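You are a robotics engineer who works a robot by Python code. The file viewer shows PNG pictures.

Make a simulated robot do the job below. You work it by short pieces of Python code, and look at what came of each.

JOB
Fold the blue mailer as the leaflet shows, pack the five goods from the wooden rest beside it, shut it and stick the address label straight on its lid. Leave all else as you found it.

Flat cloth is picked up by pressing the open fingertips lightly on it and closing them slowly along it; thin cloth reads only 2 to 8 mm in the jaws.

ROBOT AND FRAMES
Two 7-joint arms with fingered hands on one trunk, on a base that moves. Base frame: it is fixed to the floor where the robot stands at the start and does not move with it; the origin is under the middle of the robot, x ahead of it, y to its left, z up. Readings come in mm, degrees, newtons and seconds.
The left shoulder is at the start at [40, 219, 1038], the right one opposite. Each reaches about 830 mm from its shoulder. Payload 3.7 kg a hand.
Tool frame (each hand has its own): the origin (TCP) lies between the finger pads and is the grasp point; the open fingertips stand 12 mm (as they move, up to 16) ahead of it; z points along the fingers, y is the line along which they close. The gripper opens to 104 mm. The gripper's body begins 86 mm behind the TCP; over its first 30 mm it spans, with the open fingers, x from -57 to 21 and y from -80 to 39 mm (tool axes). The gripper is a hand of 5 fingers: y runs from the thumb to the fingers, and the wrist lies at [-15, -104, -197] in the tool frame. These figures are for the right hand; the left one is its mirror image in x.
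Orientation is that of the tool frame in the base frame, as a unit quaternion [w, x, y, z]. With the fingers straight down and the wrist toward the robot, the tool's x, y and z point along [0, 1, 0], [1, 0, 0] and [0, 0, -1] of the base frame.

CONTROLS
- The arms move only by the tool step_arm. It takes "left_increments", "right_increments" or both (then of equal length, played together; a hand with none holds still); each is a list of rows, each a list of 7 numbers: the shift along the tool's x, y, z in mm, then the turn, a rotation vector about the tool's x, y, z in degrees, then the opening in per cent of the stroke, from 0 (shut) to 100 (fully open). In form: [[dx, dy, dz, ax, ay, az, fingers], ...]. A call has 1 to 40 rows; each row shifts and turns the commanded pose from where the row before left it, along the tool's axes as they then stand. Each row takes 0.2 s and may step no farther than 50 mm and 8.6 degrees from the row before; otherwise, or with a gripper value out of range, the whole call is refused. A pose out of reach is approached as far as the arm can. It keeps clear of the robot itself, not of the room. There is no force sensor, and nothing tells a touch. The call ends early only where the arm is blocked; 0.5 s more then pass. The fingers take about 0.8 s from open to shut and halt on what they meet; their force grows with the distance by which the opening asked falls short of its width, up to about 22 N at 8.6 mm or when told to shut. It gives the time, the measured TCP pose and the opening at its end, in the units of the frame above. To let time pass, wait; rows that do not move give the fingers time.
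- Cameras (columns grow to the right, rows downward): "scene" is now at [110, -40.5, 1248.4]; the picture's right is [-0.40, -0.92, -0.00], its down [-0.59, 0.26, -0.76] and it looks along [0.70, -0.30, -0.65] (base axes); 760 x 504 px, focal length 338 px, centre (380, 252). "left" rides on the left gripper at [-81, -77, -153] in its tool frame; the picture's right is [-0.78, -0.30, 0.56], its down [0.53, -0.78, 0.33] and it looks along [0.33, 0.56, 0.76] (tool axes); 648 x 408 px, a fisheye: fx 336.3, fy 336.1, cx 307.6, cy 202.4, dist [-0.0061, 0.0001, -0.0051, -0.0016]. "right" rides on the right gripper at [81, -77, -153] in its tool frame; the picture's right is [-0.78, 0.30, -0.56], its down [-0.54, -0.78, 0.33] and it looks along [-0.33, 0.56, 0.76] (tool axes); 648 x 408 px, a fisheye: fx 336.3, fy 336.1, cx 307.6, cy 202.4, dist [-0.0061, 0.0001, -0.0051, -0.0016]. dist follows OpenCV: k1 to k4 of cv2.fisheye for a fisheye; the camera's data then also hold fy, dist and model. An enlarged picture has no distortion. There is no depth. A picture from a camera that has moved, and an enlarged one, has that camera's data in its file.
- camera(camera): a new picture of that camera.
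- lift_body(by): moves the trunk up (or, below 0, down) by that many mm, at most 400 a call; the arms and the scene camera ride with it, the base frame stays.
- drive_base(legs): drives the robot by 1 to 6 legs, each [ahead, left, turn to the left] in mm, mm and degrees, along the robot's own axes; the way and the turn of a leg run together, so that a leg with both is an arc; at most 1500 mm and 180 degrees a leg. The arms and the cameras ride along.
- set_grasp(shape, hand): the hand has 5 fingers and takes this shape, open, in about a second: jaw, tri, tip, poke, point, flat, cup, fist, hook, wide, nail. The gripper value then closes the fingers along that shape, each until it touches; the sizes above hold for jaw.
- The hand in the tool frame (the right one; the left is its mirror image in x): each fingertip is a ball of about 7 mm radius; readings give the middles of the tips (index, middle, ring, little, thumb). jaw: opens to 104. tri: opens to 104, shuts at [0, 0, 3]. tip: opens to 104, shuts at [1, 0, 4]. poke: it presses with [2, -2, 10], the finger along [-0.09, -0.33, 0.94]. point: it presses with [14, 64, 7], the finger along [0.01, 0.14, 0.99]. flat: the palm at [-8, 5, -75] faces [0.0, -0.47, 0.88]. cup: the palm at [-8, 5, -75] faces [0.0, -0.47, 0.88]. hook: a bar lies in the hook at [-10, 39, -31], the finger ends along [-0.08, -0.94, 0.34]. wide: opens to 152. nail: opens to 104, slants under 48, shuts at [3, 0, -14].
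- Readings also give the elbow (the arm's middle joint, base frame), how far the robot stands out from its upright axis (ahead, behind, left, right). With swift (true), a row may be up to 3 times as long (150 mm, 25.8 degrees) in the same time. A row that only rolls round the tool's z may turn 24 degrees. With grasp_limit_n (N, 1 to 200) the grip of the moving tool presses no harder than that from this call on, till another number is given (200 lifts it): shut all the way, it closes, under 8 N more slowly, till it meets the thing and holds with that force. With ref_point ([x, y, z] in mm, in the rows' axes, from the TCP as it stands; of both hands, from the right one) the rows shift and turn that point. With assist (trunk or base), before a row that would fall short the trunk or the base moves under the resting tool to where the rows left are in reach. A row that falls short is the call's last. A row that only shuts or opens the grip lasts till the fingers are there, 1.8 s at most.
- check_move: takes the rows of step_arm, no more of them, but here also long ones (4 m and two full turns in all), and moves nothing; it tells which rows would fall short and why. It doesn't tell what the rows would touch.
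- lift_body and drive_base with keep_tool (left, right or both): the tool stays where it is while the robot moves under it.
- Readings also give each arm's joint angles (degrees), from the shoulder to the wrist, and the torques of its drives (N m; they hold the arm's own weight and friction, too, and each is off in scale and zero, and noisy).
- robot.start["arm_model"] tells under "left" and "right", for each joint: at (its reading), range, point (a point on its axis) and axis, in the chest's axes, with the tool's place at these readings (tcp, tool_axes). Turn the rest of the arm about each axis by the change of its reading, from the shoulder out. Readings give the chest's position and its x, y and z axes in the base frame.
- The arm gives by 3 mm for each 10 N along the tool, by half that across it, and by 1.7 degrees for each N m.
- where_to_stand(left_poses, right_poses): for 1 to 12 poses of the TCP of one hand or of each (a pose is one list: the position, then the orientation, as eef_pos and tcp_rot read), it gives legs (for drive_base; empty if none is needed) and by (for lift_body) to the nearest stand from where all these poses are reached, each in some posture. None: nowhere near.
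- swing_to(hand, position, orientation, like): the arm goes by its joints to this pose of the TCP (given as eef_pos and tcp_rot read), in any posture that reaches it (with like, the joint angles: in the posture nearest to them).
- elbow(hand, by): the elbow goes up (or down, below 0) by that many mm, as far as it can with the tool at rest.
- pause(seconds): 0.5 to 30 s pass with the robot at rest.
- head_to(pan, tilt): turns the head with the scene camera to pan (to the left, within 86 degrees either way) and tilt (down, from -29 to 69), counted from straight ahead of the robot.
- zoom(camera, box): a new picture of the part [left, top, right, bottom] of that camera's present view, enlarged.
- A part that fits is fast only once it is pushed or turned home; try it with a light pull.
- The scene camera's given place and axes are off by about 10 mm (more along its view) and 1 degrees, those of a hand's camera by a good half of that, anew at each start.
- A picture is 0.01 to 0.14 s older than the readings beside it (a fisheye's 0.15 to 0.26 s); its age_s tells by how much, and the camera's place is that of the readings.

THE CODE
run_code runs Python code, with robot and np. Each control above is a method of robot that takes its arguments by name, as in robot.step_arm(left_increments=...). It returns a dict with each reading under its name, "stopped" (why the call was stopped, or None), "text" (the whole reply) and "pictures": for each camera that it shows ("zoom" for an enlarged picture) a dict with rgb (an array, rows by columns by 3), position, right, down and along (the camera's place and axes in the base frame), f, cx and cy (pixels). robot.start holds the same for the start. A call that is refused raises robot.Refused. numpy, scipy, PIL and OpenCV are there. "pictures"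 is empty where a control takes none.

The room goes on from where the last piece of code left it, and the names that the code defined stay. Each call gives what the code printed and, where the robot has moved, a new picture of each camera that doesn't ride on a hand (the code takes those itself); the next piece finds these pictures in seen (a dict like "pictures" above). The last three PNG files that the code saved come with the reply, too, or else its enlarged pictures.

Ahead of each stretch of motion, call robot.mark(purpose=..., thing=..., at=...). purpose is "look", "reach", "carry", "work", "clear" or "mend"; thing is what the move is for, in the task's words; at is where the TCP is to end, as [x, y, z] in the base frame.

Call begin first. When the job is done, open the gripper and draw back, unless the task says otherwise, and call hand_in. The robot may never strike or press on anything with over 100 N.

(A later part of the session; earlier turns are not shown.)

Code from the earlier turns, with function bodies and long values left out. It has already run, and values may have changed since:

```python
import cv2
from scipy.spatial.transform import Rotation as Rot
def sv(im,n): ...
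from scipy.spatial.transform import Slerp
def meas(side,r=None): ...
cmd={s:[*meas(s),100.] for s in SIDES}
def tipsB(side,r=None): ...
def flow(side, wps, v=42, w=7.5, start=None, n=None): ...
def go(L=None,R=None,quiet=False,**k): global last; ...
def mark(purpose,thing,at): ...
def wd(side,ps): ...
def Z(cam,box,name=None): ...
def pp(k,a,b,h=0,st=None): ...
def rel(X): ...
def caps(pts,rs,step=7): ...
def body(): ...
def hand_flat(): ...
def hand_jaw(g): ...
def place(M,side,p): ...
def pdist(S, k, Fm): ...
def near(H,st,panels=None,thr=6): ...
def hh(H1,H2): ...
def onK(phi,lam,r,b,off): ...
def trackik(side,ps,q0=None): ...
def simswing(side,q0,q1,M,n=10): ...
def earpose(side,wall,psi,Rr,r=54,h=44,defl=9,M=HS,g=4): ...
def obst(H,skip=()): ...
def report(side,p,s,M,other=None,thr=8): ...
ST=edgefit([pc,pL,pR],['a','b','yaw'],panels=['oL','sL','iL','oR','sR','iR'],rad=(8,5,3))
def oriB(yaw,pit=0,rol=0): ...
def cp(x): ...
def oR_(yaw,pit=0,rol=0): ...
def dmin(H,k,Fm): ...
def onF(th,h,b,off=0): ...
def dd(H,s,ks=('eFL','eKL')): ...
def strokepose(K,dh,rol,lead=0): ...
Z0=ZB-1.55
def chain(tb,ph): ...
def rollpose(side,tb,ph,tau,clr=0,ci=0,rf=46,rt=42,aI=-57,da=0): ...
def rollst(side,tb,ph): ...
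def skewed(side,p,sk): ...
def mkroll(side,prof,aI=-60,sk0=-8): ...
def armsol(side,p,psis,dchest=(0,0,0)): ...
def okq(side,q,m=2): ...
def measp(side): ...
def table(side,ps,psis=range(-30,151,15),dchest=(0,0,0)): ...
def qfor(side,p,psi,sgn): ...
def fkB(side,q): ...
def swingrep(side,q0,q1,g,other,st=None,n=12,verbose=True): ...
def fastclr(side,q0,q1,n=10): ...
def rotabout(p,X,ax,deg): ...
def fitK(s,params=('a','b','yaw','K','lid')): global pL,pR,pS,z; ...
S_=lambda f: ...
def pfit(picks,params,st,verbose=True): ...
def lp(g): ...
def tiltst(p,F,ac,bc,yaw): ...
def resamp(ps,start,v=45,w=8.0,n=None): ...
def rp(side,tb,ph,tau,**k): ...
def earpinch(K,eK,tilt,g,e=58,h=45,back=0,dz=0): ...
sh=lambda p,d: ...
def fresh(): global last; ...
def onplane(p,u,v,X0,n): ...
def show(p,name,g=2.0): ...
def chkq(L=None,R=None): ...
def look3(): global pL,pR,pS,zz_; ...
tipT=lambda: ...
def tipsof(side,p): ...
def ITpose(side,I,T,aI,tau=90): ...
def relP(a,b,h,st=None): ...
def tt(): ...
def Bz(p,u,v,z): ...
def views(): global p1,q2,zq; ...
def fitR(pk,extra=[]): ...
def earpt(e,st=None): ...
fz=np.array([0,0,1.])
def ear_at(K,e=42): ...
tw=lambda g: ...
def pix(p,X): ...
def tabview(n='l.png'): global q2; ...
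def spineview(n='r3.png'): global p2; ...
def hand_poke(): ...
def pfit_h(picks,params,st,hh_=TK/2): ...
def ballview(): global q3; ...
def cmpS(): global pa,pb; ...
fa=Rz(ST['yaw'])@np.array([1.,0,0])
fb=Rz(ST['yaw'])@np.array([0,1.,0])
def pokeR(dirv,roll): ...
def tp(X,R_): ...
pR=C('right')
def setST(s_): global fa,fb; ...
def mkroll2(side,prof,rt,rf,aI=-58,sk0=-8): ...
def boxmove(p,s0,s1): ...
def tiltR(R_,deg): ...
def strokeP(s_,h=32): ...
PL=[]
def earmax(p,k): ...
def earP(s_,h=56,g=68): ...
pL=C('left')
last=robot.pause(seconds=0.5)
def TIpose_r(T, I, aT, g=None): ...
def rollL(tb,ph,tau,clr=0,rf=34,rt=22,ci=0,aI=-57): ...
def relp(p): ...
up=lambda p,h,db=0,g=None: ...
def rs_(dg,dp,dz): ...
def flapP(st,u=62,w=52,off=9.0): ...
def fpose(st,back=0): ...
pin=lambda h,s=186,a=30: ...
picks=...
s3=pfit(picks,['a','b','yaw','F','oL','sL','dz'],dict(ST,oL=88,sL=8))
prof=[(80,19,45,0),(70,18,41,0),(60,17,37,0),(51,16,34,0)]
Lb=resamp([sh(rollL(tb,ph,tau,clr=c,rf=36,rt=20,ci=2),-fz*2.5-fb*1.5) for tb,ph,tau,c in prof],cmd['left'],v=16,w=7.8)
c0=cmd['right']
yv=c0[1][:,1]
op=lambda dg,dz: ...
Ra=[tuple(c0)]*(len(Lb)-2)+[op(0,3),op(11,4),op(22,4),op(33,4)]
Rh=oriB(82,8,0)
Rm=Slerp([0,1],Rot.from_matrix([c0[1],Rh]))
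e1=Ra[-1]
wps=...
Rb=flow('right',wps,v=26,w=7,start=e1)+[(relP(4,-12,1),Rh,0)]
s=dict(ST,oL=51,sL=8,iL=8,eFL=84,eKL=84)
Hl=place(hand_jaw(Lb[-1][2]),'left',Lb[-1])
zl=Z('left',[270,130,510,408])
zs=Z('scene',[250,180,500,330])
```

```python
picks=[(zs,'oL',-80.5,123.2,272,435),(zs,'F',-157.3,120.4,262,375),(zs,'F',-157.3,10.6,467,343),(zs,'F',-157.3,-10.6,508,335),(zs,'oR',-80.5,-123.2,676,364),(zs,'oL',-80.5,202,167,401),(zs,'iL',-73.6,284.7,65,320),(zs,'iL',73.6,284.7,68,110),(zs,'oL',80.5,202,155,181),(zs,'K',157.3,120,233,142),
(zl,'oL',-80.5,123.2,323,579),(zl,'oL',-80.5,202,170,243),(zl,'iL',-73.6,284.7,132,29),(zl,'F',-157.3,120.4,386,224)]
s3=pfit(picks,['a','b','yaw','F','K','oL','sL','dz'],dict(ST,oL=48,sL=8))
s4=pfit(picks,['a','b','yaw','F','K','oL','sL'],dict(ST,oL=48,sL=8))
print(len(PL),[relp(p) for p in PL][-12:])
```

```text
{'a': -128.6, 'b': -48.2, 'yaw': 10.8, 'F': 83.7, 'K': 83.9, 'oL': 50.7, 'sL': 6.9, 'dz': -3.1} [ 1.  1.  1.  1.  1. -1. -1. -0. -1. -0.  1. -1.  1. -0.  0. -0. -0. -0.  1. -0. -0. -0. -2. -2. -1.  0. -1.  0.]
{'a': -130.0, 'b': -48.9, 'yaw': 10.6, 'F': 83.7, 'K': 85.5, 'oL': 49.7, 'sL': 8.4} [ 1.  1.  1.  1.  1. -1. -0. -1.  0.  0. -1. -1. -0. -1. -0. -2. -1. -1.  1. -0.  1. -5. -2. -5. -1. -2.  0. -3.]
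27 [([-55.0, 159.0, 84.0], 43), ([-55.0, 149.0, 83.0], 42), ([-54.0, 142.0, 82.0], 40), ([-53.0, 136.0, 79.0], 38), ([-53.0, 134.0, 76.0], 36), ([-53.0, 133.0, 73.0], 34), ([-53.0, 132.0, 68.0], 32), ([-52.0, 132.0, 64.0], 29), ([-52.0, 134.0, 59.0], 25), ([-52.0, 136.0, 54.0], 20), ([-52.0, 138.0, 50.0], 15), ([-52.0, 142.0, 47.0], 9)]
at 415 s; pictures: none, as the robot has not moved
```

```python
setST(dict(a=-129.5,b=-48.5,yaw=10.7,F=83.8,K=84.3,oL=50,sL=8,iL=9,eFL=83,eKL=83))
off=-fz*2.5-fb*1.5
def RL(tb,ph,tau,rt,rf,clr=0,ci=0): return sh(rollL(tb,ph,tau,clr=clr,rf=rf,rt=rt,ci=ci),off)
prof1=[(56,22,37,20,36,0),(62,30,41,20,36,0),(68,39,46,20,35,0),(74,49,51,20,35,0),(80,59,57,20,34,-0.5),(85,69,62,20,33,-1),(89,79,66,20,33,-1.5),(90,90,70,20,32,-2),(90,102,71,20,31,-2),(90,114,72,20,30,-2)]
prof2=[(90,124,72.8,20,30,-2),(90,133,73.4,21,30,-2),(90,142,73.8,22,31,-2),(90,150,74,23,32,-2),(90,158,74,25,33,-2),(90,165,74,27,35,-2),(90,171,74,28,36,-2),(90,176,74,30,38,-2),(90,180,74,31,40,-2)]
P1=[RL(*x) for x in prof1]; P2=[RL(*x) for x in prof2]
Pr,Rr_=meas('right'); Hr=place(hand_jaw(10),'right',(Pr,Rr_,10))
for x,p in zip(prof1+prof2,P1+P2):
    s=rollst('left',x[0],x[1]); H=place(hand_jaw(p[2]),'left',sh(p,-off))
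    print(x[:2],relp(p),near(H,s,thr=3)[:3],hh(H,Hr)[0],near(Hr,s,panels=['iL'],thr=30)[:1],wd('left',[p]))
L1=resamp(P1,cmd['left'],v=15,w=7.8); print(len(L1),[round(p[2]) for p in L1]); print(chkq(L1+resamp(P2,P1[-1],v=15,w=7.8)))
```

```text
(56, 22) ([-53.0, 178.0, 70.0], 48) [(0.0, 'iL', 'index', [-54, 244], 'out'), (0.0, 'oL', 'thumb', [-52, 182], 'out')] 135 [] [471.]
(62, 30) ([-52.0, 167.0, 77.0], 48) [(0.0, 'iL', 'index', [-53, 244], 'out'), (-0.0, 'oL', 'thumb', [-50, 182], 'out')] 130 [] [454.]
(68, 39) ([-51.0, 156.0, 81.0], 47) [(0.0, 'iL', 'index', [-52, 243], 'out'), (-0.0, 'oL', 'thumb', [-49, 182], 'out')] 125 [] [435.]
(74, 49) ([-49.0, 143.0, 84.0], 47) [(-0.1, 'oL', 'thumb', [-48, 182], 'out'), (0.0, 'iL', 'index', [-52, 243], 'out')] 117 [] [409.]
(80, 59) ([-48.0, 131.0, 84.0], 46) [(-0.6, 'oL', 'thumb', [-47, 182], 'out'), (0.0, 'iL', 'index', [-51, 242], 'out')] 100 [] [387.]
(85, 69) ([-47.0, 121.0, 82.0], 43) [(-1.1, 'oL', 'thumb', [-46, 182], 'out'), (-0.0, 'iL', 'index', [-50, 241], 'out')] 86 [] [370.]
(89, 79) ([-46.0, 112.0, 80.0], 42) [(-1.6, 'oL', 'thumb', [-45, 182], 'out'), (-0.0, 'iL', 'index', [-50, 241], 'out'), (2.0, 'eFL', 'thumb', [-134, 161], 'out')] 74 [(25.9, 'iL', 'index', [-4, 285], 'in')] [357.]
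(90, 90) ([-45.0, 109.0, 76.0], 39) [(-2.1, 'oL', 'thumb', [-44, 182], 'out'), (-0.0, 'iL', 'index', [-49, 240], 'out'), (1.1, 'eFL', 'thumb', [-134, 161], 'out')] 67 [(17.8, 'iL', 'index', [-3, 285], 'in')] [354.]
(90, 102) ([-45.0, 109.0, 73.0], 35) [(-2.1, 'oL', 'thumb', [-44, 182], 'out'), (-0.0, 'iL', 'index', [-49, 239], 'out'), (1.1, 'eFL', 'thumb', [-134, 161], 'out')] 64 [(13.6, 'iL', 'ring', [34, 288], 'in')] [347.]
(90, 114) ([-44.0, 109.0, 70.0], 32) [(-2.1, 'oL', 'thumb', [-44, 182], 'out'), (-0.0, 'iL', 'index', [-49, 238], 'out'), (1.1, 'eFL', 'thumb', [-134, 162], 'out')] 63 [(16.8, 'iL', 'index', [-1, 285], 'out')] [343.]
(90, 124) ([-44.0, 109.0, 67.0], 29) [(-2.1, 'oL', 'thumb', [-44, 182], 'out'), (-0.0, 'iL', 'index', [-49, 238], 'out'), (1.1, 'eFL', 'thumb', [-134, 162], 'out')] 61 [(25.6, 'iL', 'index', [-1, 285], 'out')] [340.]
(90, 133) ([-44.0, 109.0, 64.0], 26) [(-2.1, 'oL', 'thumb', [-43, 181], 'out'), (-0.0, 'iL', 'index', [-49, 238], 'out'), (1.2, 'eFL', 'thumb', [-133, 162], 'out')] 59 [] [340.]
(90, 142) ([-44.0, 110.0, 61.0], 24) [(-2.1, 'oL', 'thumb', [-43, 180], 'out'), (-0.0, 'iL', 'index', [-49, 239], 'out'), (1.2, 'eFL', 'thumb', [-132, 162], 'out')] 56 [] [341.]
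(90, 150) ([-44.0, 111.0, 58.0], 21) [(-2.1, 'oL', 'thumb', [-43, 179], 'out'), (-0.0, 'iL', 'index', [-49, 240], 'out'), (1.2, 'eFL', 'thumb', [-131, 162], 'out')] 53 [] [342.]
(90, 158) ([-44.0, 112.0, 55.0], 18) [(-2.1, 'oL', 'thumb', [-43, 177], 'out'), (-0.0, 'iL', 'index', [-49, 241], 'out'), (1.2, 'eFL', 'thumb', [-129, 161], 'out')] 53 [] [344.]
(90, 165) ([-44.0, 113.0, 51.0], 16) [(-2.0, 'oL', 'thumb', [-43, 175], 'out'), (-0.0, 'iL', 'index', [-49, 243], 'out'), (1.2, 'eFL', 'thumb', [-127, 161], 'out')] 51 [] [347.]
(90, 171) ([-44.0, 114.0, 49.0], 13) [(-2.0, 'oL', 'thumb', [-43, 174], 'out'), (-0.0, 'iL', 'index', [-49, 245], 'out'), (1.1, 'iL', 'middle', [-32, 240], 'out')] 49 [] [350.]
(90, 176) ([-44.0, 115.0, 46.0], 11) [(-2.0, 'oL', 'thumb', [-43, 172], 'out'), (-0.0, 'iL', 'index', [-49, 247], 'out'), (1.0, 'iL', 'middle', [-32, 242], 'out')] 47 [] [354.]
(90, 180) ([-44.0, 116.0, 44.0], 9) [(-2.0, 'oL', 'thumb', [-43, 171], 'out'), (-0.0, 'iL', 'index', [-49, 249], 'out'), (1.1, 'iL', 'middle', [-32, 244], 'out')] 44 [] [362.]
14 [48, 48, 48, 48, 47, 47, 47, 46, 44, 43, 42, 39, 36, 32]
check 20 : every row is in reach
at 415 s; pictures: scene
```

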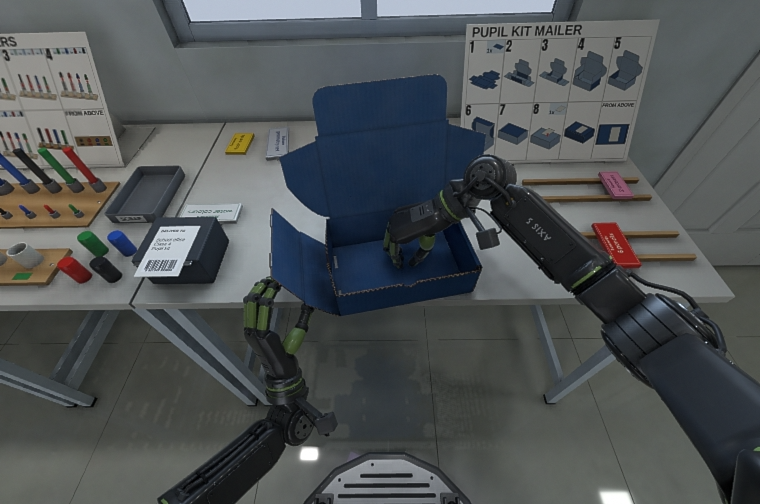

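```python
mark('work','blue mailer: roll in the left side wall',P2[-1][0])
go(L1[:-1],None); tt()
look3(); zs=Z('scene',[270,180,500,330]); show(zs,'a.png',1.8); show(pL,'b.png',1.7); show(pR,'c.png',1.6)
```

```text
t 418.1 | ["left joints allow a turn about the tool's z of: [250.0, -120.0]"]
left P [-193.4   57.5  879.5] err [0.2 7.4 3.9] rot [0.1 0.2 0.5] gap 43.2 q [ 65.  62. -96. 119.  20.   2.  29.]
right P [-125.8  -53.4  814.5] err [-2.1  2.9 11.2] rot [-0.  -0.3  0. ] gap 0.0 q [ 46.  22. -44.  79. -98.  76. 122.]
left [[-47.4, 91.5, 88.4], [-31.7, 93.5, 93.6], [-16.9, 100.4, 99.3], [-6.0, 109.0, 113.3], [-41.4, 139.5, 58.5]]
right [[-3.4, -0.4, 7.6], [14.0, -4.7, 9.9], [30.3, -5.1, 13.1], [44.6, -7.3, 25.2], [3.2, -6.4, 11.2]]
at 418 s; pictures: scene, a.png, b.png, c.png
```

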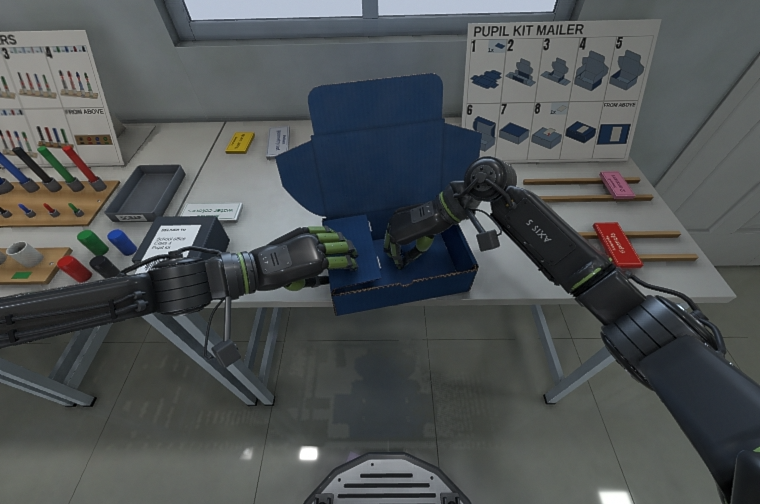

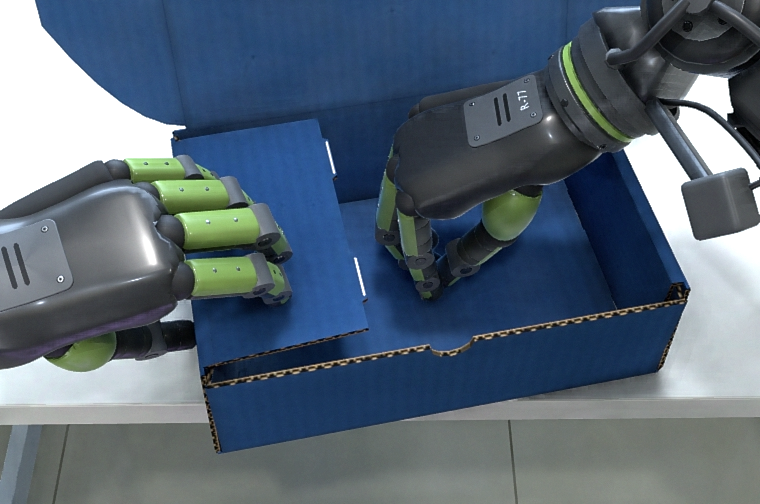

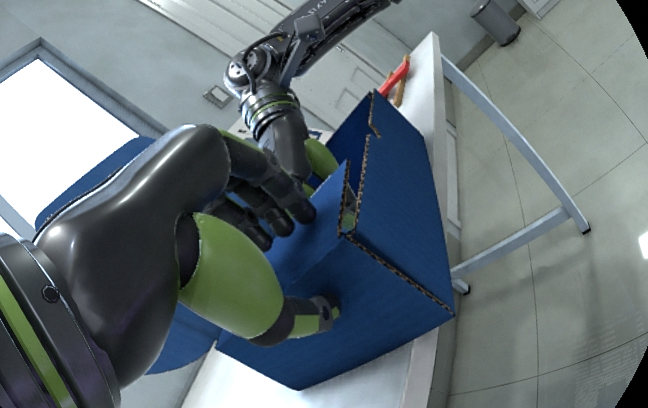

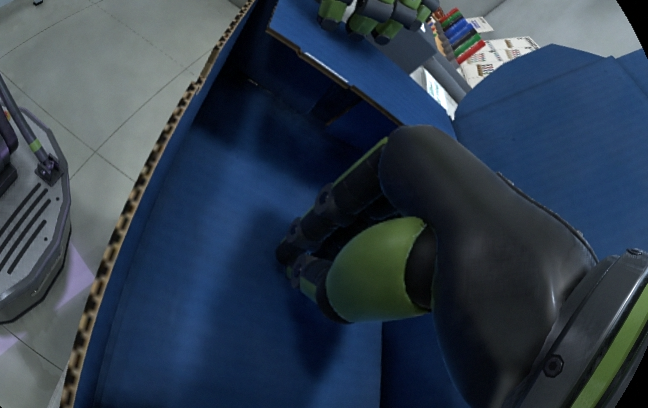

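```python
zl=Z('left',[300,130,480,340]); show(zl,'a.png',1.9)
picks=[(zs,'oL',-80.5,123.2,218,452),(zs,'F',-157.3,120.4,210,385),(zs,'F',-157.3,10.6,430,348),(zs,'F',-157.3,-10.6,474,341),(zs,'oR',-80.5,-123.2,659,371),(zs,'oL',-80.5,202,204,381),(zs,'iL',-73.6,284.7,367,330),(zs,'iL',73.6,284.7,318,121),(zs,'oL',80.5,202,173,139),
(pL,'oL',-80.5,123.2,453,315),(pL,'oL',-80.5,202,344,235),(pL,'iL',-73.6,284.7,348,161),(pL,'oL',80.5,123.2,299,388)]
s3=pfit(picks,['a','b','yaw','F','oL','sL','iL','dz'],dict(ST,oL=90,sL=50,iL=50))
print(last['left_joint torques'],last['right_joint torques'])
```

```text
{'a': -129.0, 'b': -40.0, 'yaw': 11.0, 'F': 84.1, 'oL': 90.9, 'sL': 65.1, 'iL': 23.2, 'dz': -2.5} [ 1.  0. -1.  1.  1. -0. -0. -1. -1.  1. -0. -3.  0. -0. -0. -0.  0. -0.  1. -2.  1.  1.  0. -0. -1. -0.]
[11.94, -1.45, 9.21, 2.93, 0.09, 1.52, 0.21] [7.65, -0.37, -0.98, 1.88, -0.23, 0.0, -0.14]
at 418 s; pictures: a.png
```

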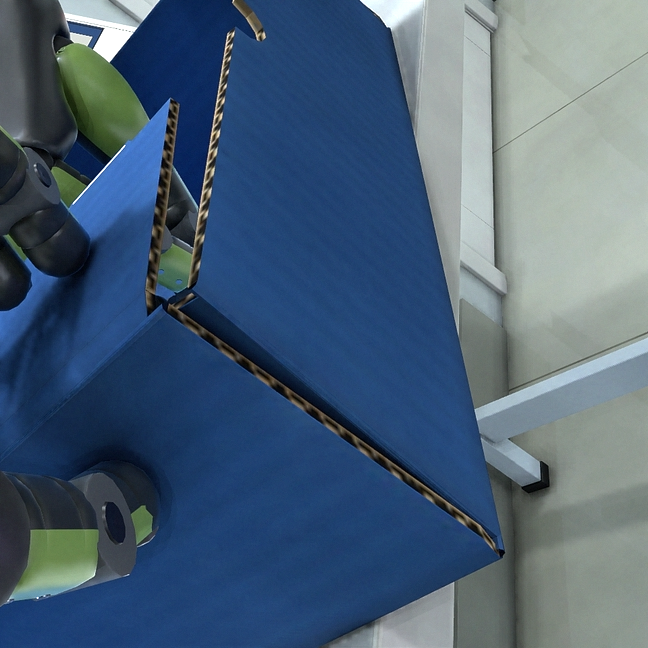

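```python
setST(dict(a=-129.5,b=-40.3,yaw=11,F=84.1,oL=90.5,sL=45,iL=44,eFL=90,eKL=90))
z1=Z('left',[322,212,366,256]); show(z1,'a.png',2.6)
z2=Z('scene',[320,280,350,304]); show(z2,'b.png',2.4)
im=np.clip(z1['rgb']*2.6,0,255).astype(np.uint8).copy()
for sL,col in ((5,(255,0,0)),(45,(0,255,0)),(80,(255,255,0))):
    s=dict(ST,sL=sL,iL=89-sL)
    pts=[pp('oL',-80.5,180,0,s),pp('oL',-80.5,202,0,s),pp('sL',-76.4,202,0,s),pp('sL',-76.4,208.5,0,s),pp('iL',-75.6,230,0,s)]
    uv=np.array([pix(z1,x) for x in pts]).astype(np.int32); cv2.polylines(im,[uv],False,col,1)
sv(im,'c.png')
```

```text
at 418 s; pictures: a.png, b.png, c.png
```

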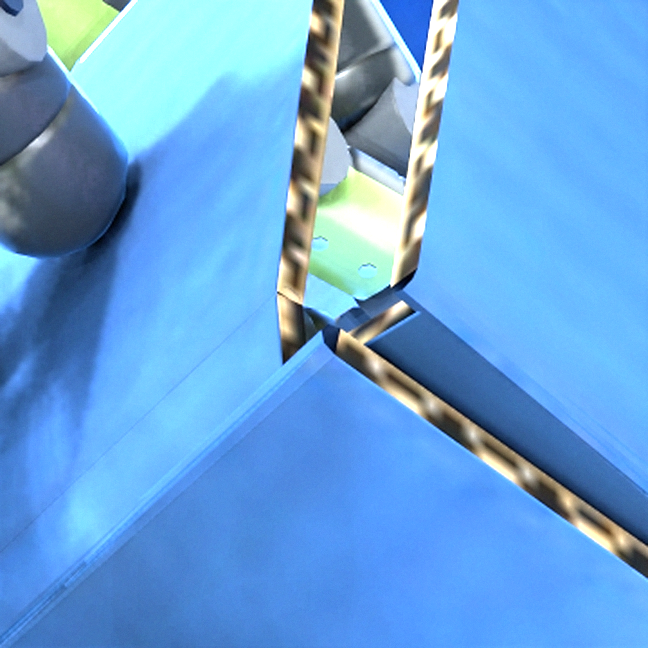

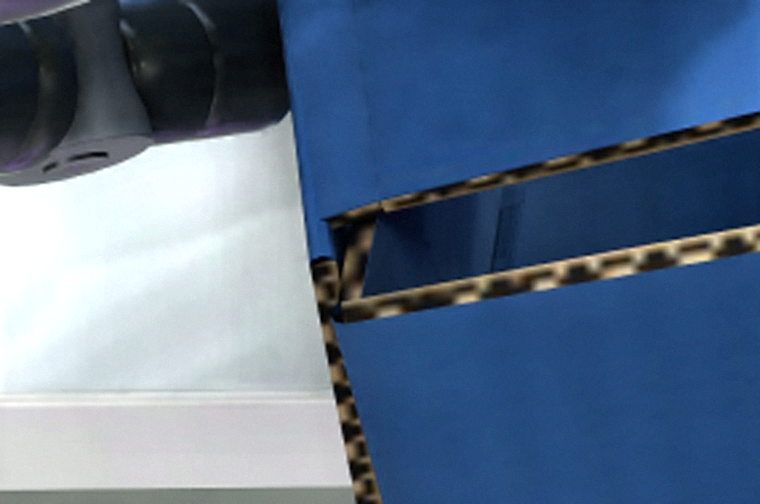

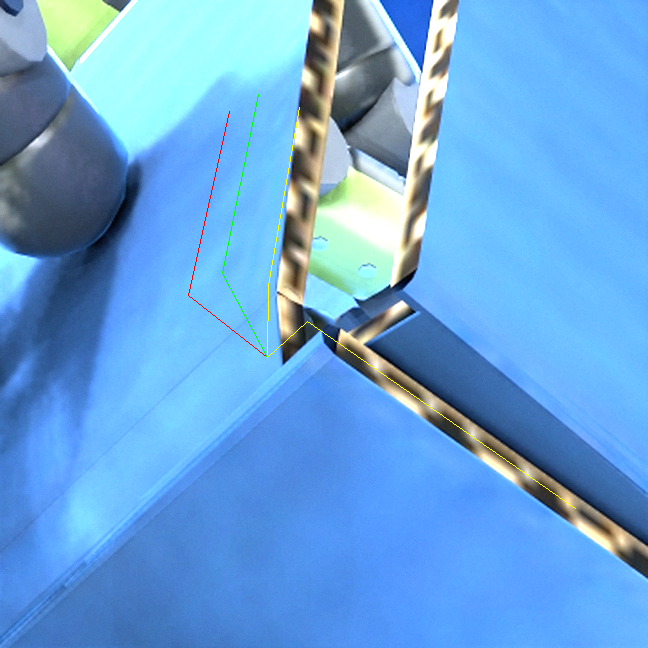

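```python
setST(dict(sL=79,iL=10))
def RL2(ph,tau,rt,rf,clr=-4,ci=0,sp=79,aI=-49):
    u=np.array([np.cos(np.radians(90+ph)),np.sin(np.radians(90+ph))]); H2=np.array([123.2-6.5*np.sin(np.radians(sp)),78.8+6.5*np.cos(np.radians(sp))])
    I=H2+rf*u+(9.05+ci)*np.array([u[1],-u[0]]); T=np.array([123.2+9.55+clr,78.8-rt])
    return sh(ITpose('left',I,T,aI,tau),off)
prof2=[(100,71.5,20,32),(110,72,20,31),(120,72.5,20,30),(129,73,21,30),(137,73.5,21,30),(145,74,22,31),(152,74,23,32),(159,74,25,33)]
P2=[RL2(*x) for x in prof2]
print(relp(cmd['left']),[relp(p) for p in P2])
L2=resamp(P2,cmd['left'],v=5,w=6.5); print(len(L2),[round(p[2]) for p in L2],chkq(L2))
go(L2,None); tt()
look3(); zs=Z('scene',[270,180,500,330]); show(zs,'a.png',1.8); show(pL,'b.png',1.7); show(pR,'c.png',2.4)
```

```text
([-46.0, 101.0, 73.0], 36) [([-44.0, 106.0, 72.0], 35), ([-44.0, 107.0, 69.0], 31), ([-44.0, 107.0, 67.0], 28), ([-44.0, 108.0, 64.0], 26), ([-44.0, 108.0, 62.0], 23), ([-44.0, 109.0, 60.0], 21), ([-44.0, 110.0, 57.0], 19), ([-44.0, 111.0, 54.0], 16)]
6 [35, 31, 27, 23, 20, 16] check 6 : every row is in reach
t 419.8 | ["left joints allow a turn about the tool's z of: [0.0, -140.0]"]
left P [-192.2   61.9  859.6] err [1.8 1.7 3. ] rot [-0.7 -0.1  0.2] gap 33.6 q [ 113.   36. -139.  120.   41.  -14.   36.]
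right P [-125.7  -53.5  814.4] err [-2.   2.8 11.1] rot [ 0.2 -0.3  0. ] gap 0.0 q [ 46.  22. -44.  79. -98.  76. 122.]
left [[-45.8, 89.3, 53.7], [-31.0, 89.4, 59.4], [-16.8, 93.1, 65.7], [-4.3, 91.2, 81.6], [-41.3, 132.4, 53.3]]
right [[-5.0, -7.7, 8.6], [12.5, -12.9, 9.8], [28.8, -13.4, 13.0], [43.1, -15.7, 25.1], [1.7, -14.6, 11.1]]
at 420 s; pictures: scene, a.png, b.png, c.png
```

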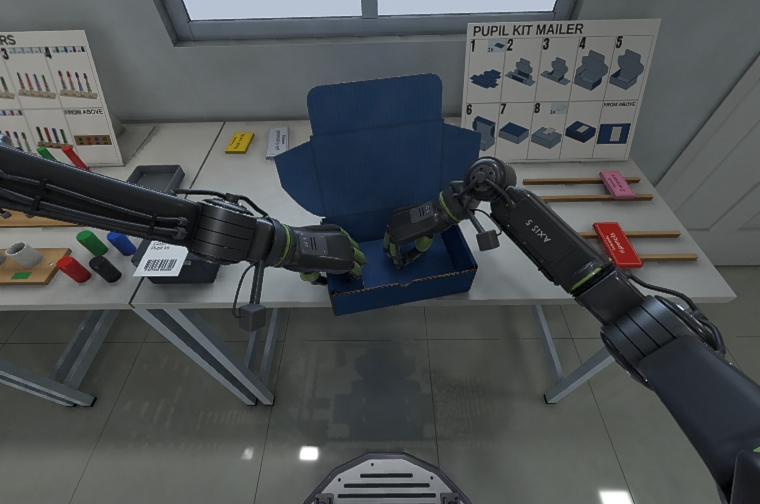

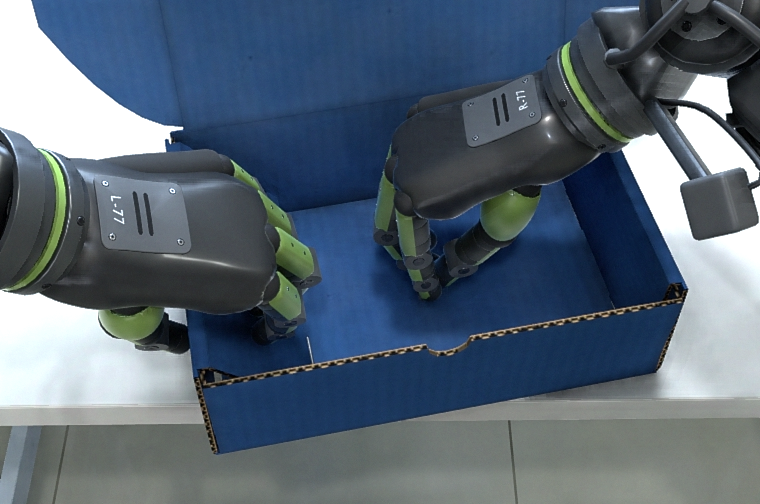

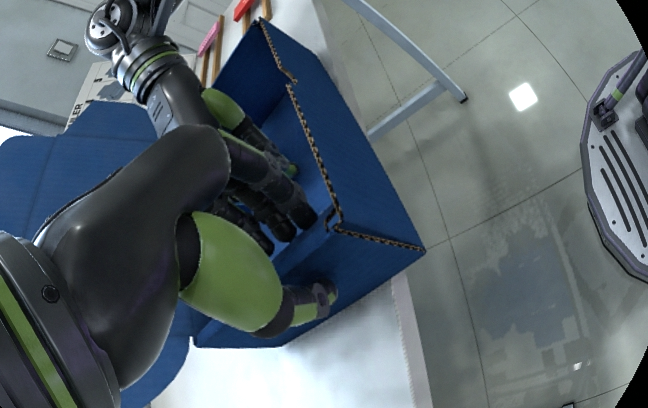

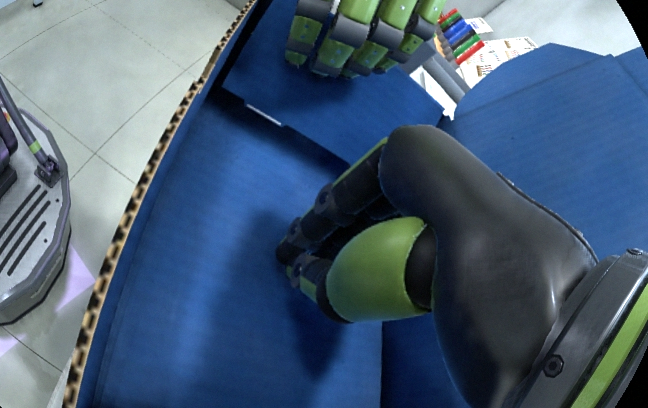

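```python
P_,R_=meas('left'); print(cmd['left'][2],[(R_.T@(x-P_)).round(1).tolist() for x in tipsB('left')])
print(robot.start['arm_model']['left']['range'])
z1=Z('left',[312,196,360,244]); show(z1,'a.png',2.6)
z2=Z('scene',[318,280,348,304]); show(z2,'b.png',2.4)
picks=[(zs,'oL',-80.5,123.2,215,453),(zs,'F',-157.3,120.4,205,387),(zs,'F',-157.3,10.6,427,347),(zs,'F',-157.3,-10.6,472,340),(zs,'oR',-80.5,-123.2,657,371),(zs,'oL',-80.5,202,197,381),(zs,'oL',80.5,202,167,142),
(pL,'oL',-80.5,123.2,424,250),(pL,'oL',-80.5,202,335,230),(pR,'iL',-73.6,284.7,222,86),(pR,'iL',-27.4,288.4,281,125)]
s3=pfit(picks,['a','b','yaw','F','oL','iL','dz'],dict(ST,oL=90,sL=79,iL=65))
```

```text
16.064343597534325 [[-5.0, 22.8, 3.6], [10.8, 23.0, 2.2], [26.2, 19.7, -0.2], [42.6, 22.5, -11.9], [-0.0, -20.3, 3.1]]
[[-66.0, 170.0], [-23.0, 147.0], [-147.0, 147.0], [2.0, 144.0], [-164.0, 164.0], [-115.0, 115.0], [-172.0, 172.0]]
{'a': -129.1, 'b': -39.5, 'yaw': 11.1, 'F': 83.9, 'oL': 89.5, 'iL': 65.1, 'dz': -1.0} [ 1. -0. -0.  0.  1.  0. -1. -0. -1.  0. -1. -3. -0. -2.  2. -1.  1. -0.  0. -0. -0.  1.]
at 420 s; pictures: a.png, b.png
```

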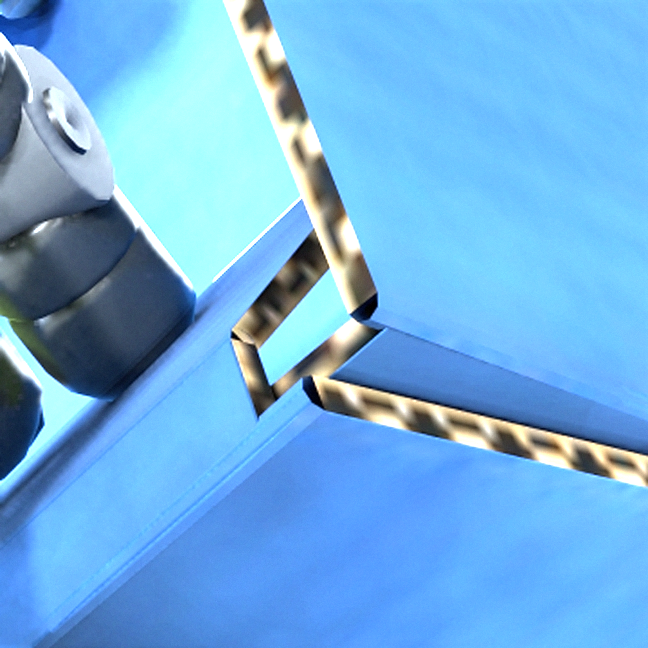

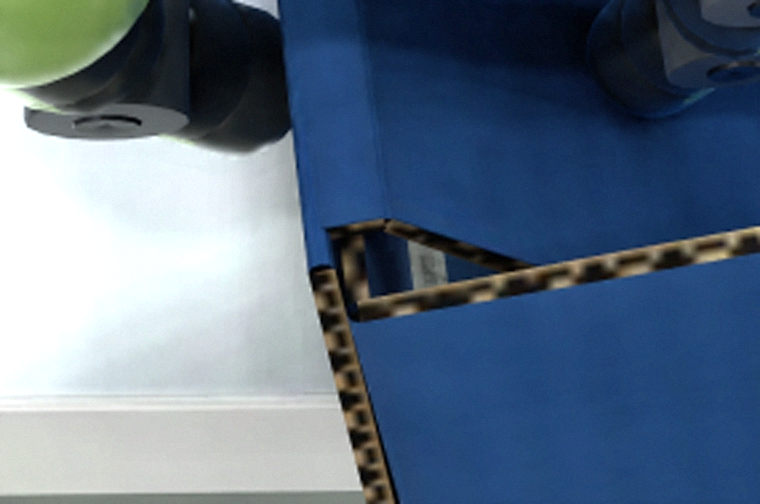

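```python
setST(dict(a=-129.3,b=-39.7,yaw=11.1,F=84,oL=89.5,sL=79,iL=65))
c0=cmd['left']; p0=rel(c0[0])-[0,0,Z0]; print(p0)
L3=[(relP(p0[0],p0[1]+db,p0[2]+dh),c0[1],g) for db,dh,g in [(1,-2,13),(2,-4,10),(3,-6,7),(4,-8,4),(5,-9.5,0),(5,-10,0)]]
go(L3,None); tt()
P_,R_=meas('left'); print([(R_.T@(x-P_)).round(1).tolist() for x in tipsB('left')])
look3(); zs=Z('scene',[270,180,500,330]); show(zs,'a.png',1.8); z1=Z('left',[300,186,370,256]); show(z1,'b.png',2.4); zr=Z('right',[190,20,400,180]); show(zr,'c.png',3.2)
```

```text
[-44.3 110.5  54.4]
t 421.6 | ["left joints allow a turn about the tool's z of: [0.0, -140.0]"]
left P [-193.1   68.2  851.3] err [1.9 3.  4.7] rot [-0.3  0.   0. ] gap 20.3 q [ 111.   37. -140.  120.   39.  -14.   35.]
right P [-125.7  -53.6  814.4] err [-2.   2.7 11.1] rot [ 0.2 -0.3  0. ] gap 0.0 q [ 46.  22. -44.  79. -98.  76. 122.]
left [[-47.3, 101.9, 45.2], [-30.9, 102.4, 50.6], [-14.6, 106.1, 56.0], [-4.4, 104.7, 73.3], [-41.4, 130.7, 46.9]]
right [[-6.0, -9.6, 8.4], [12.2, -13.5, 9.8], [28.5, -14.1, 13.0], [42.7, -16.5, 25.1], [1.3, -15.3, 11.1]]
[[-6.5, 16.0, 2.9], [10.8, 15.8, 2.2], [28.0, 12.3, 1.3], [42.5, 14.5, -12.4], [0.0, -12.7, 1.6]]
at 422 s; pictures: scene, a.png, b.png, c.png
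```

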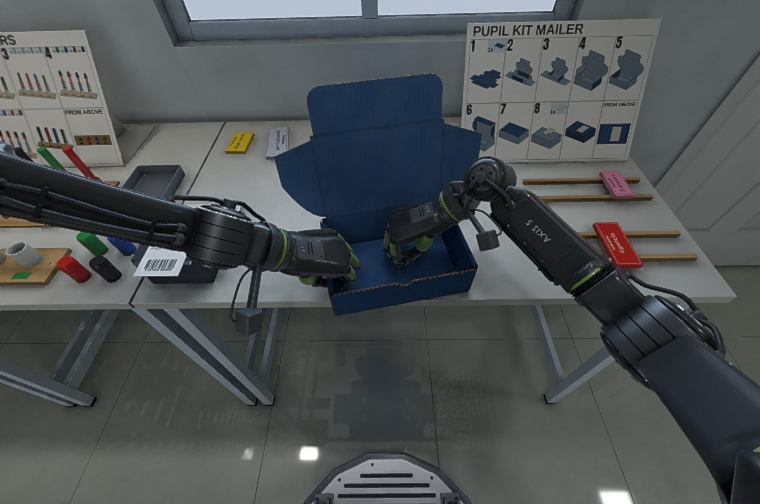

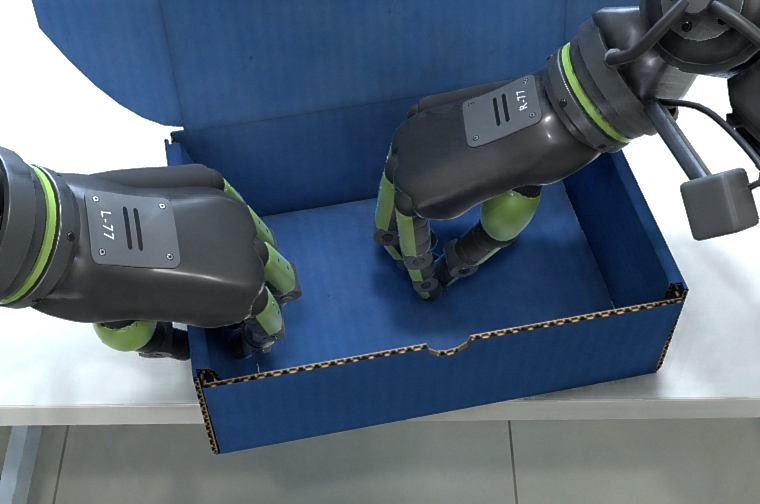

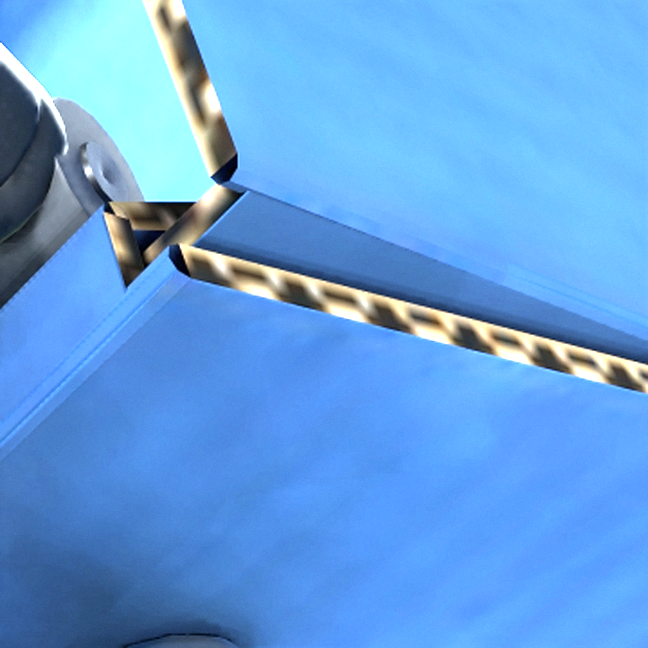

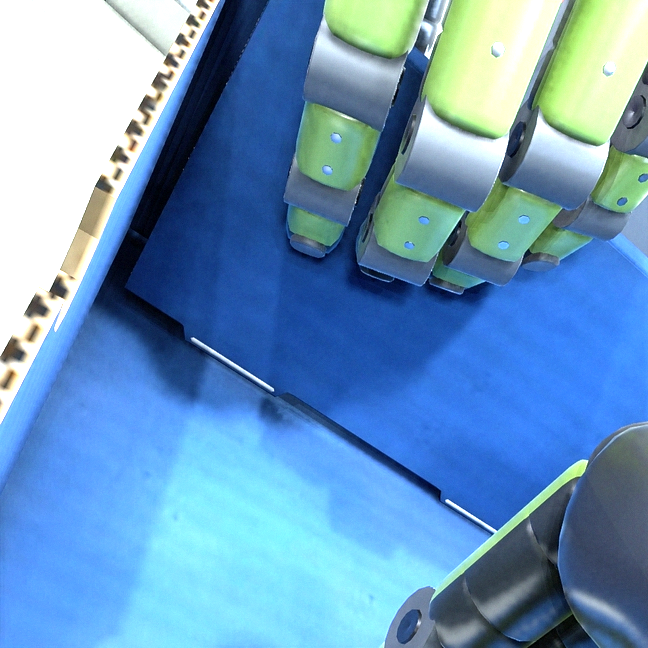

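```python
c0=cmd['left']; XT=tipsB('left')[4]
L4=[sh(rotabout(c0,XT,fa,-d),fz*z_+fb*b_) for d,z_,b_ in [(3.5,1,0.5),(7,1.5,1),(7,1.5,1.5),(7,1.5,1.5)]]
print(chkq(L4))
go(L4,None); tt()
P_,R_=meas('left'); print([(R_.T@(x-P_)).round(1).tolist() for x in tipsB('left')])
look3(); zs=Z('scene',[270,180,500,330]); show(zs,'a.png',1.8); z1=Z('left',[300,186,370,256]); show(z1,'b.png',2.4); zr=Z('right',[190,20,400,180]); show(zr,'c.png',3.2)
```

```text
check 4 : every row is in reach
t 422.7 | ["left joints allow a turn about the tool's z of: [10.0, -110.0]"]
left P [-193.5   69.6  850.4] err [1.8 3.2 0.4] rot [0.2 0.2 0.2] gap 17.5 q [ 106.   45. -135.  120.   34.  -11.   34.]
right P [-125.6  -53.5  814.4] err [-1.9  2.8 11.1] rot [ 0.2 -0.3  0. ] gap 0.0 q [ 46.  22. -44.  79. -98.  76. 122.]
left [[-45.9, 105.6, 45.8], [-30.9, 104.2, 51.5], [-16.2, 106.3, 56.6], [-4.0, 109.5, 73.4], [-40.1, 131.4, 45.4]]
right [[-5.9, -9.5, 8.4], [12.3, -13.5, 9.8], [28.6, -14.0, 13.0], [42.8, -16.4, 25.1], [1.4, -15.2, 11.1]]
[[-5.1, 13.5, 3.3], [10.8, 15.8, 2.2], [26.5, 14.5, 1.0], [42.9, 14.0, -12.1], [1.6, -12.1, 1.4]]
at 424 s; pictures: scene, a.png, b.png, c.png
```

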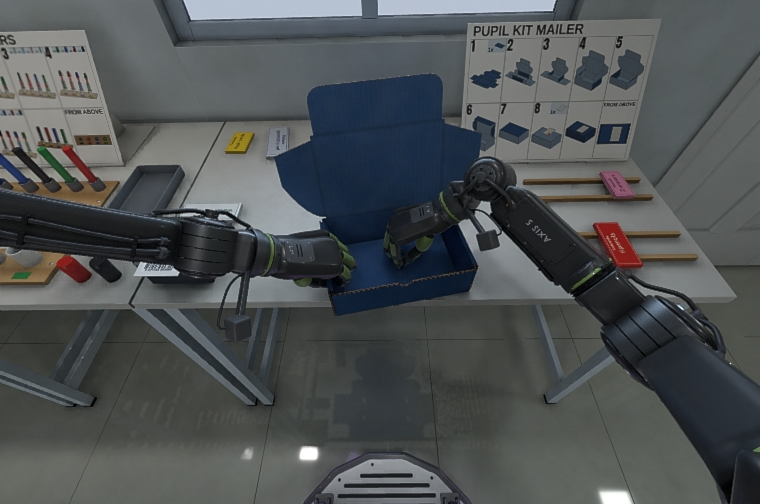

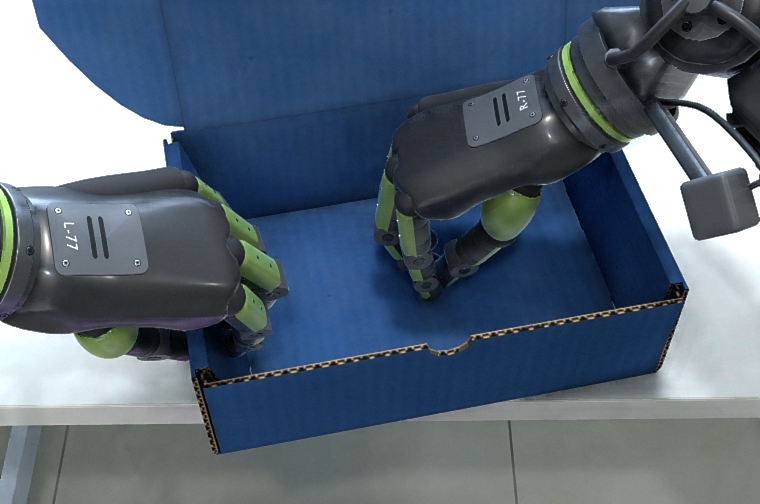

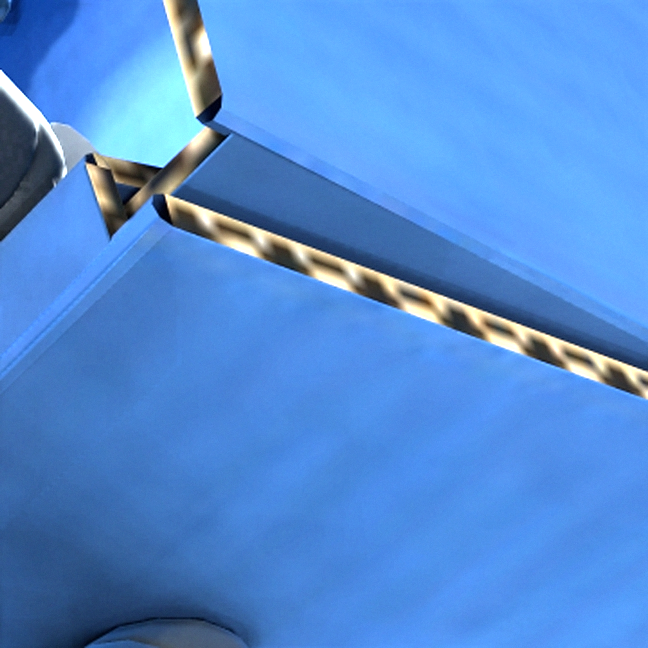

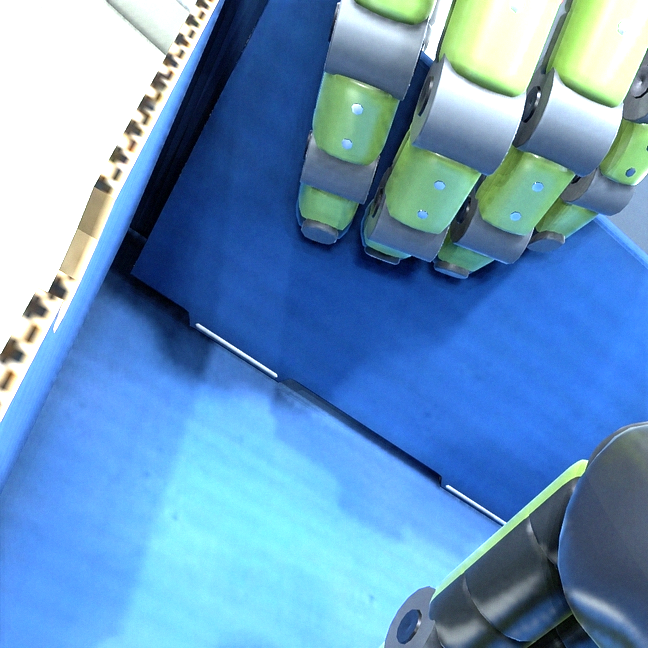

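```python
def tabfit(zr,pk):
    return pfit([(zr,'iL',-73.6,284.7,*pk[0]),(zr,'iL',-27.4,288.4,*pk[1]),(zr,'iL',27.4,288.4,*pk[2])],['iL'],dict(ST,sL=72,iL=100))
s=tabfit(zr,[(132,272),(279,381),(442,487)]); print(rel(pp('iL',-27.4,288.4,0,s))-[0,0,Z0])
c0=cmd['left']; XT=tipsB('left')[4]
L4=[sh(rotabout(c0,XT,fa,-d),fz*z_+fb*b_) for d,z_,b_ in [(4,0,0.5),(8,0,1),(8,0,1),(8,0,1)]]
for p in L4[1:2]:
    H=place(hand_jaw(12),'left',p); print(near(H,dict(ST,sL=72,iL=102),thr=2),obst(H))
print(chkq(L4))
go(L4,None); tt()
look3(); z1=Z('left',[300,176,370,246]); show(z1,'b.png',2.4); zr=Z('right',[190,20,400,180]); show(zr,'c.png',3.2)
```

```text
{'iL': 95.0} [ 0. -0.  1.  1. -1. -0.]
[-27.4  99.    3.2]
[(-2.7, 'iL', 'little', [-7, 213], 'out'), (-2.0, 'oL', 'thumb', [-44, 166], 'out'), (-1.3, 'sL', 'little', [-7, 208], 'in'), (-0.1, 'iL', 'ring', [-18, 229], 'out'), (0.4, 'iL', 'middle', [-33, 237], 'out'), (1.2, 'iL', 'index', [-49, 242], 'out'), (1.7, 'eFL', 'thumb', [-118, 160], 'out')] (37, 'table', 'thumb')
check 4 : every row is in reach
t 426.8 | ["left joints allow a turn about the tool's z of: [270.0, -140.0]"]
left P [-192.9   72.4  852.6] err [2.7 4.6 0.6] rot [ 0.4  0.3 -0.3] gap 12.5 q [  98.   52. -129.  119.   29.   -5.   32.]
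right P [-125.6  -53.5  814.4] err [-1.9  2.8 11.1] rot [ 0.2 -0.3  0. ] gap 0.0 q [ 46.  22. -44.  79. -98.  76. 122.]
left [[-45.0, 112.6, 48.4], [-30.6, 112.6, 54.1], [-15.1, 111.9, 60.9], [-2.9, 113.4, 76.7], [-40.4, 131.7, 46.2]]
right [[-5.9, -9.5, 8.4], [12.3, -13.5, 9.8], [28.6, -14.0, 13.0], [42.8, -16.4, 25.1], [1.4, -15.2, 11.1]]
at 427 s; pictures: scene, b.png, c.png
```

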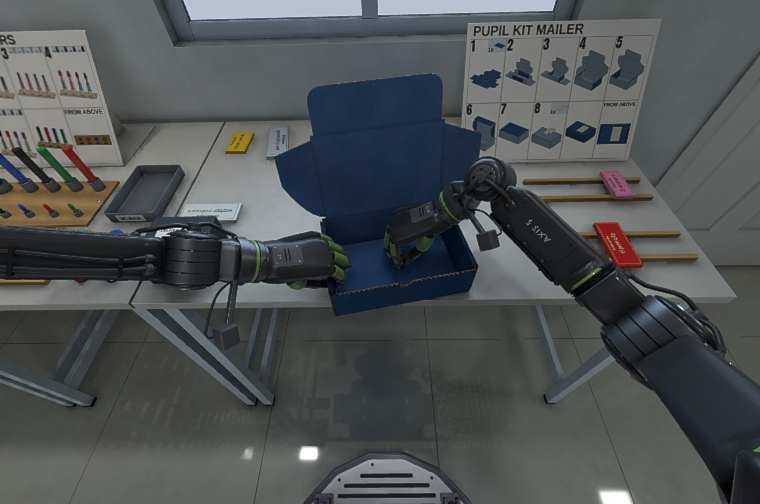

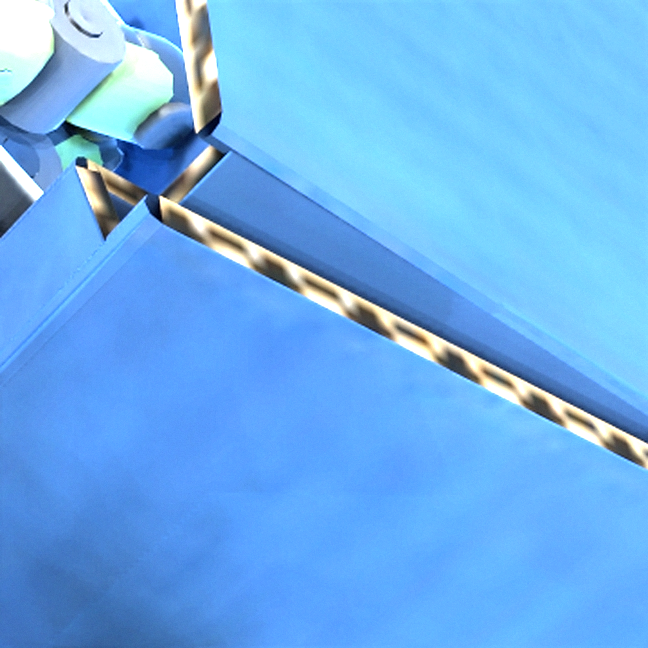

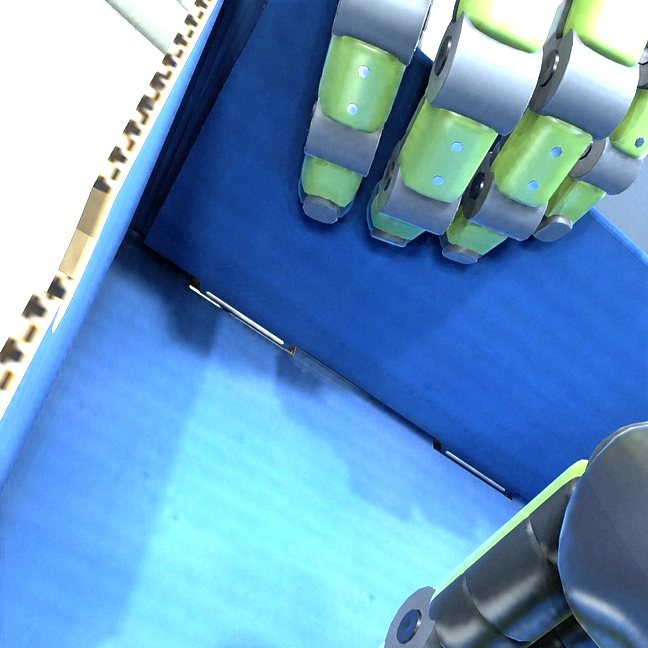

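```python
c0=cmd['left']; XT=tipsB('left')[4]
L4=[sh(rotabout(c0,XT,fa,d),fz*z_+fb*b_) for d,z_,b_ in [(6,-2,0),(12,-4,0),(17,-6,0),(20,-8,0)]]
print(chkq(L4))
go(L4,None); tt()
look3(); z1=Z('left',[300,186,370,256]); show(z1,'b.png',2.4); zr=Z('right',[190,20,400,180]); show(zr,'c.png',3.2)
```

```text
check 4 : every row is in reach
t 428.0 | ["left joints allow a turn about the tool's z of: [0.0, -140.0]"]
left P [-192.9   70.4  848.8] err [2.6 2.9 9.6] rot [-0.4 -0.6  0.1] gap 13.3 q [ 114.   32. -142.  119.   43.  -16.   35.]
right P [-125.8  -53.4  814.4] err [-2.1  2.9 11.1] rot [ 0.1 -0.4  0. ] gap 0.0 q [ 46.  22. -44.  79. -98.  76. 122.]
left [[-46.5, 110.9, 42.9], [-30.9, 111.4, 48.2], [-15.8, 110.2, 54.3], [-4.8, 108.4, 71.2], [-40.9, 130.5, 45.7]]
right [[-6.1, -9.4, 8.4], [12.1, -13.4, 9.9], [28.4, -13.9, 13.1], [42.6, -16.2, 25.2], [1.2, -15.1, 11.1]]
at 428 s; pictures: scene, b.png, c.png
```

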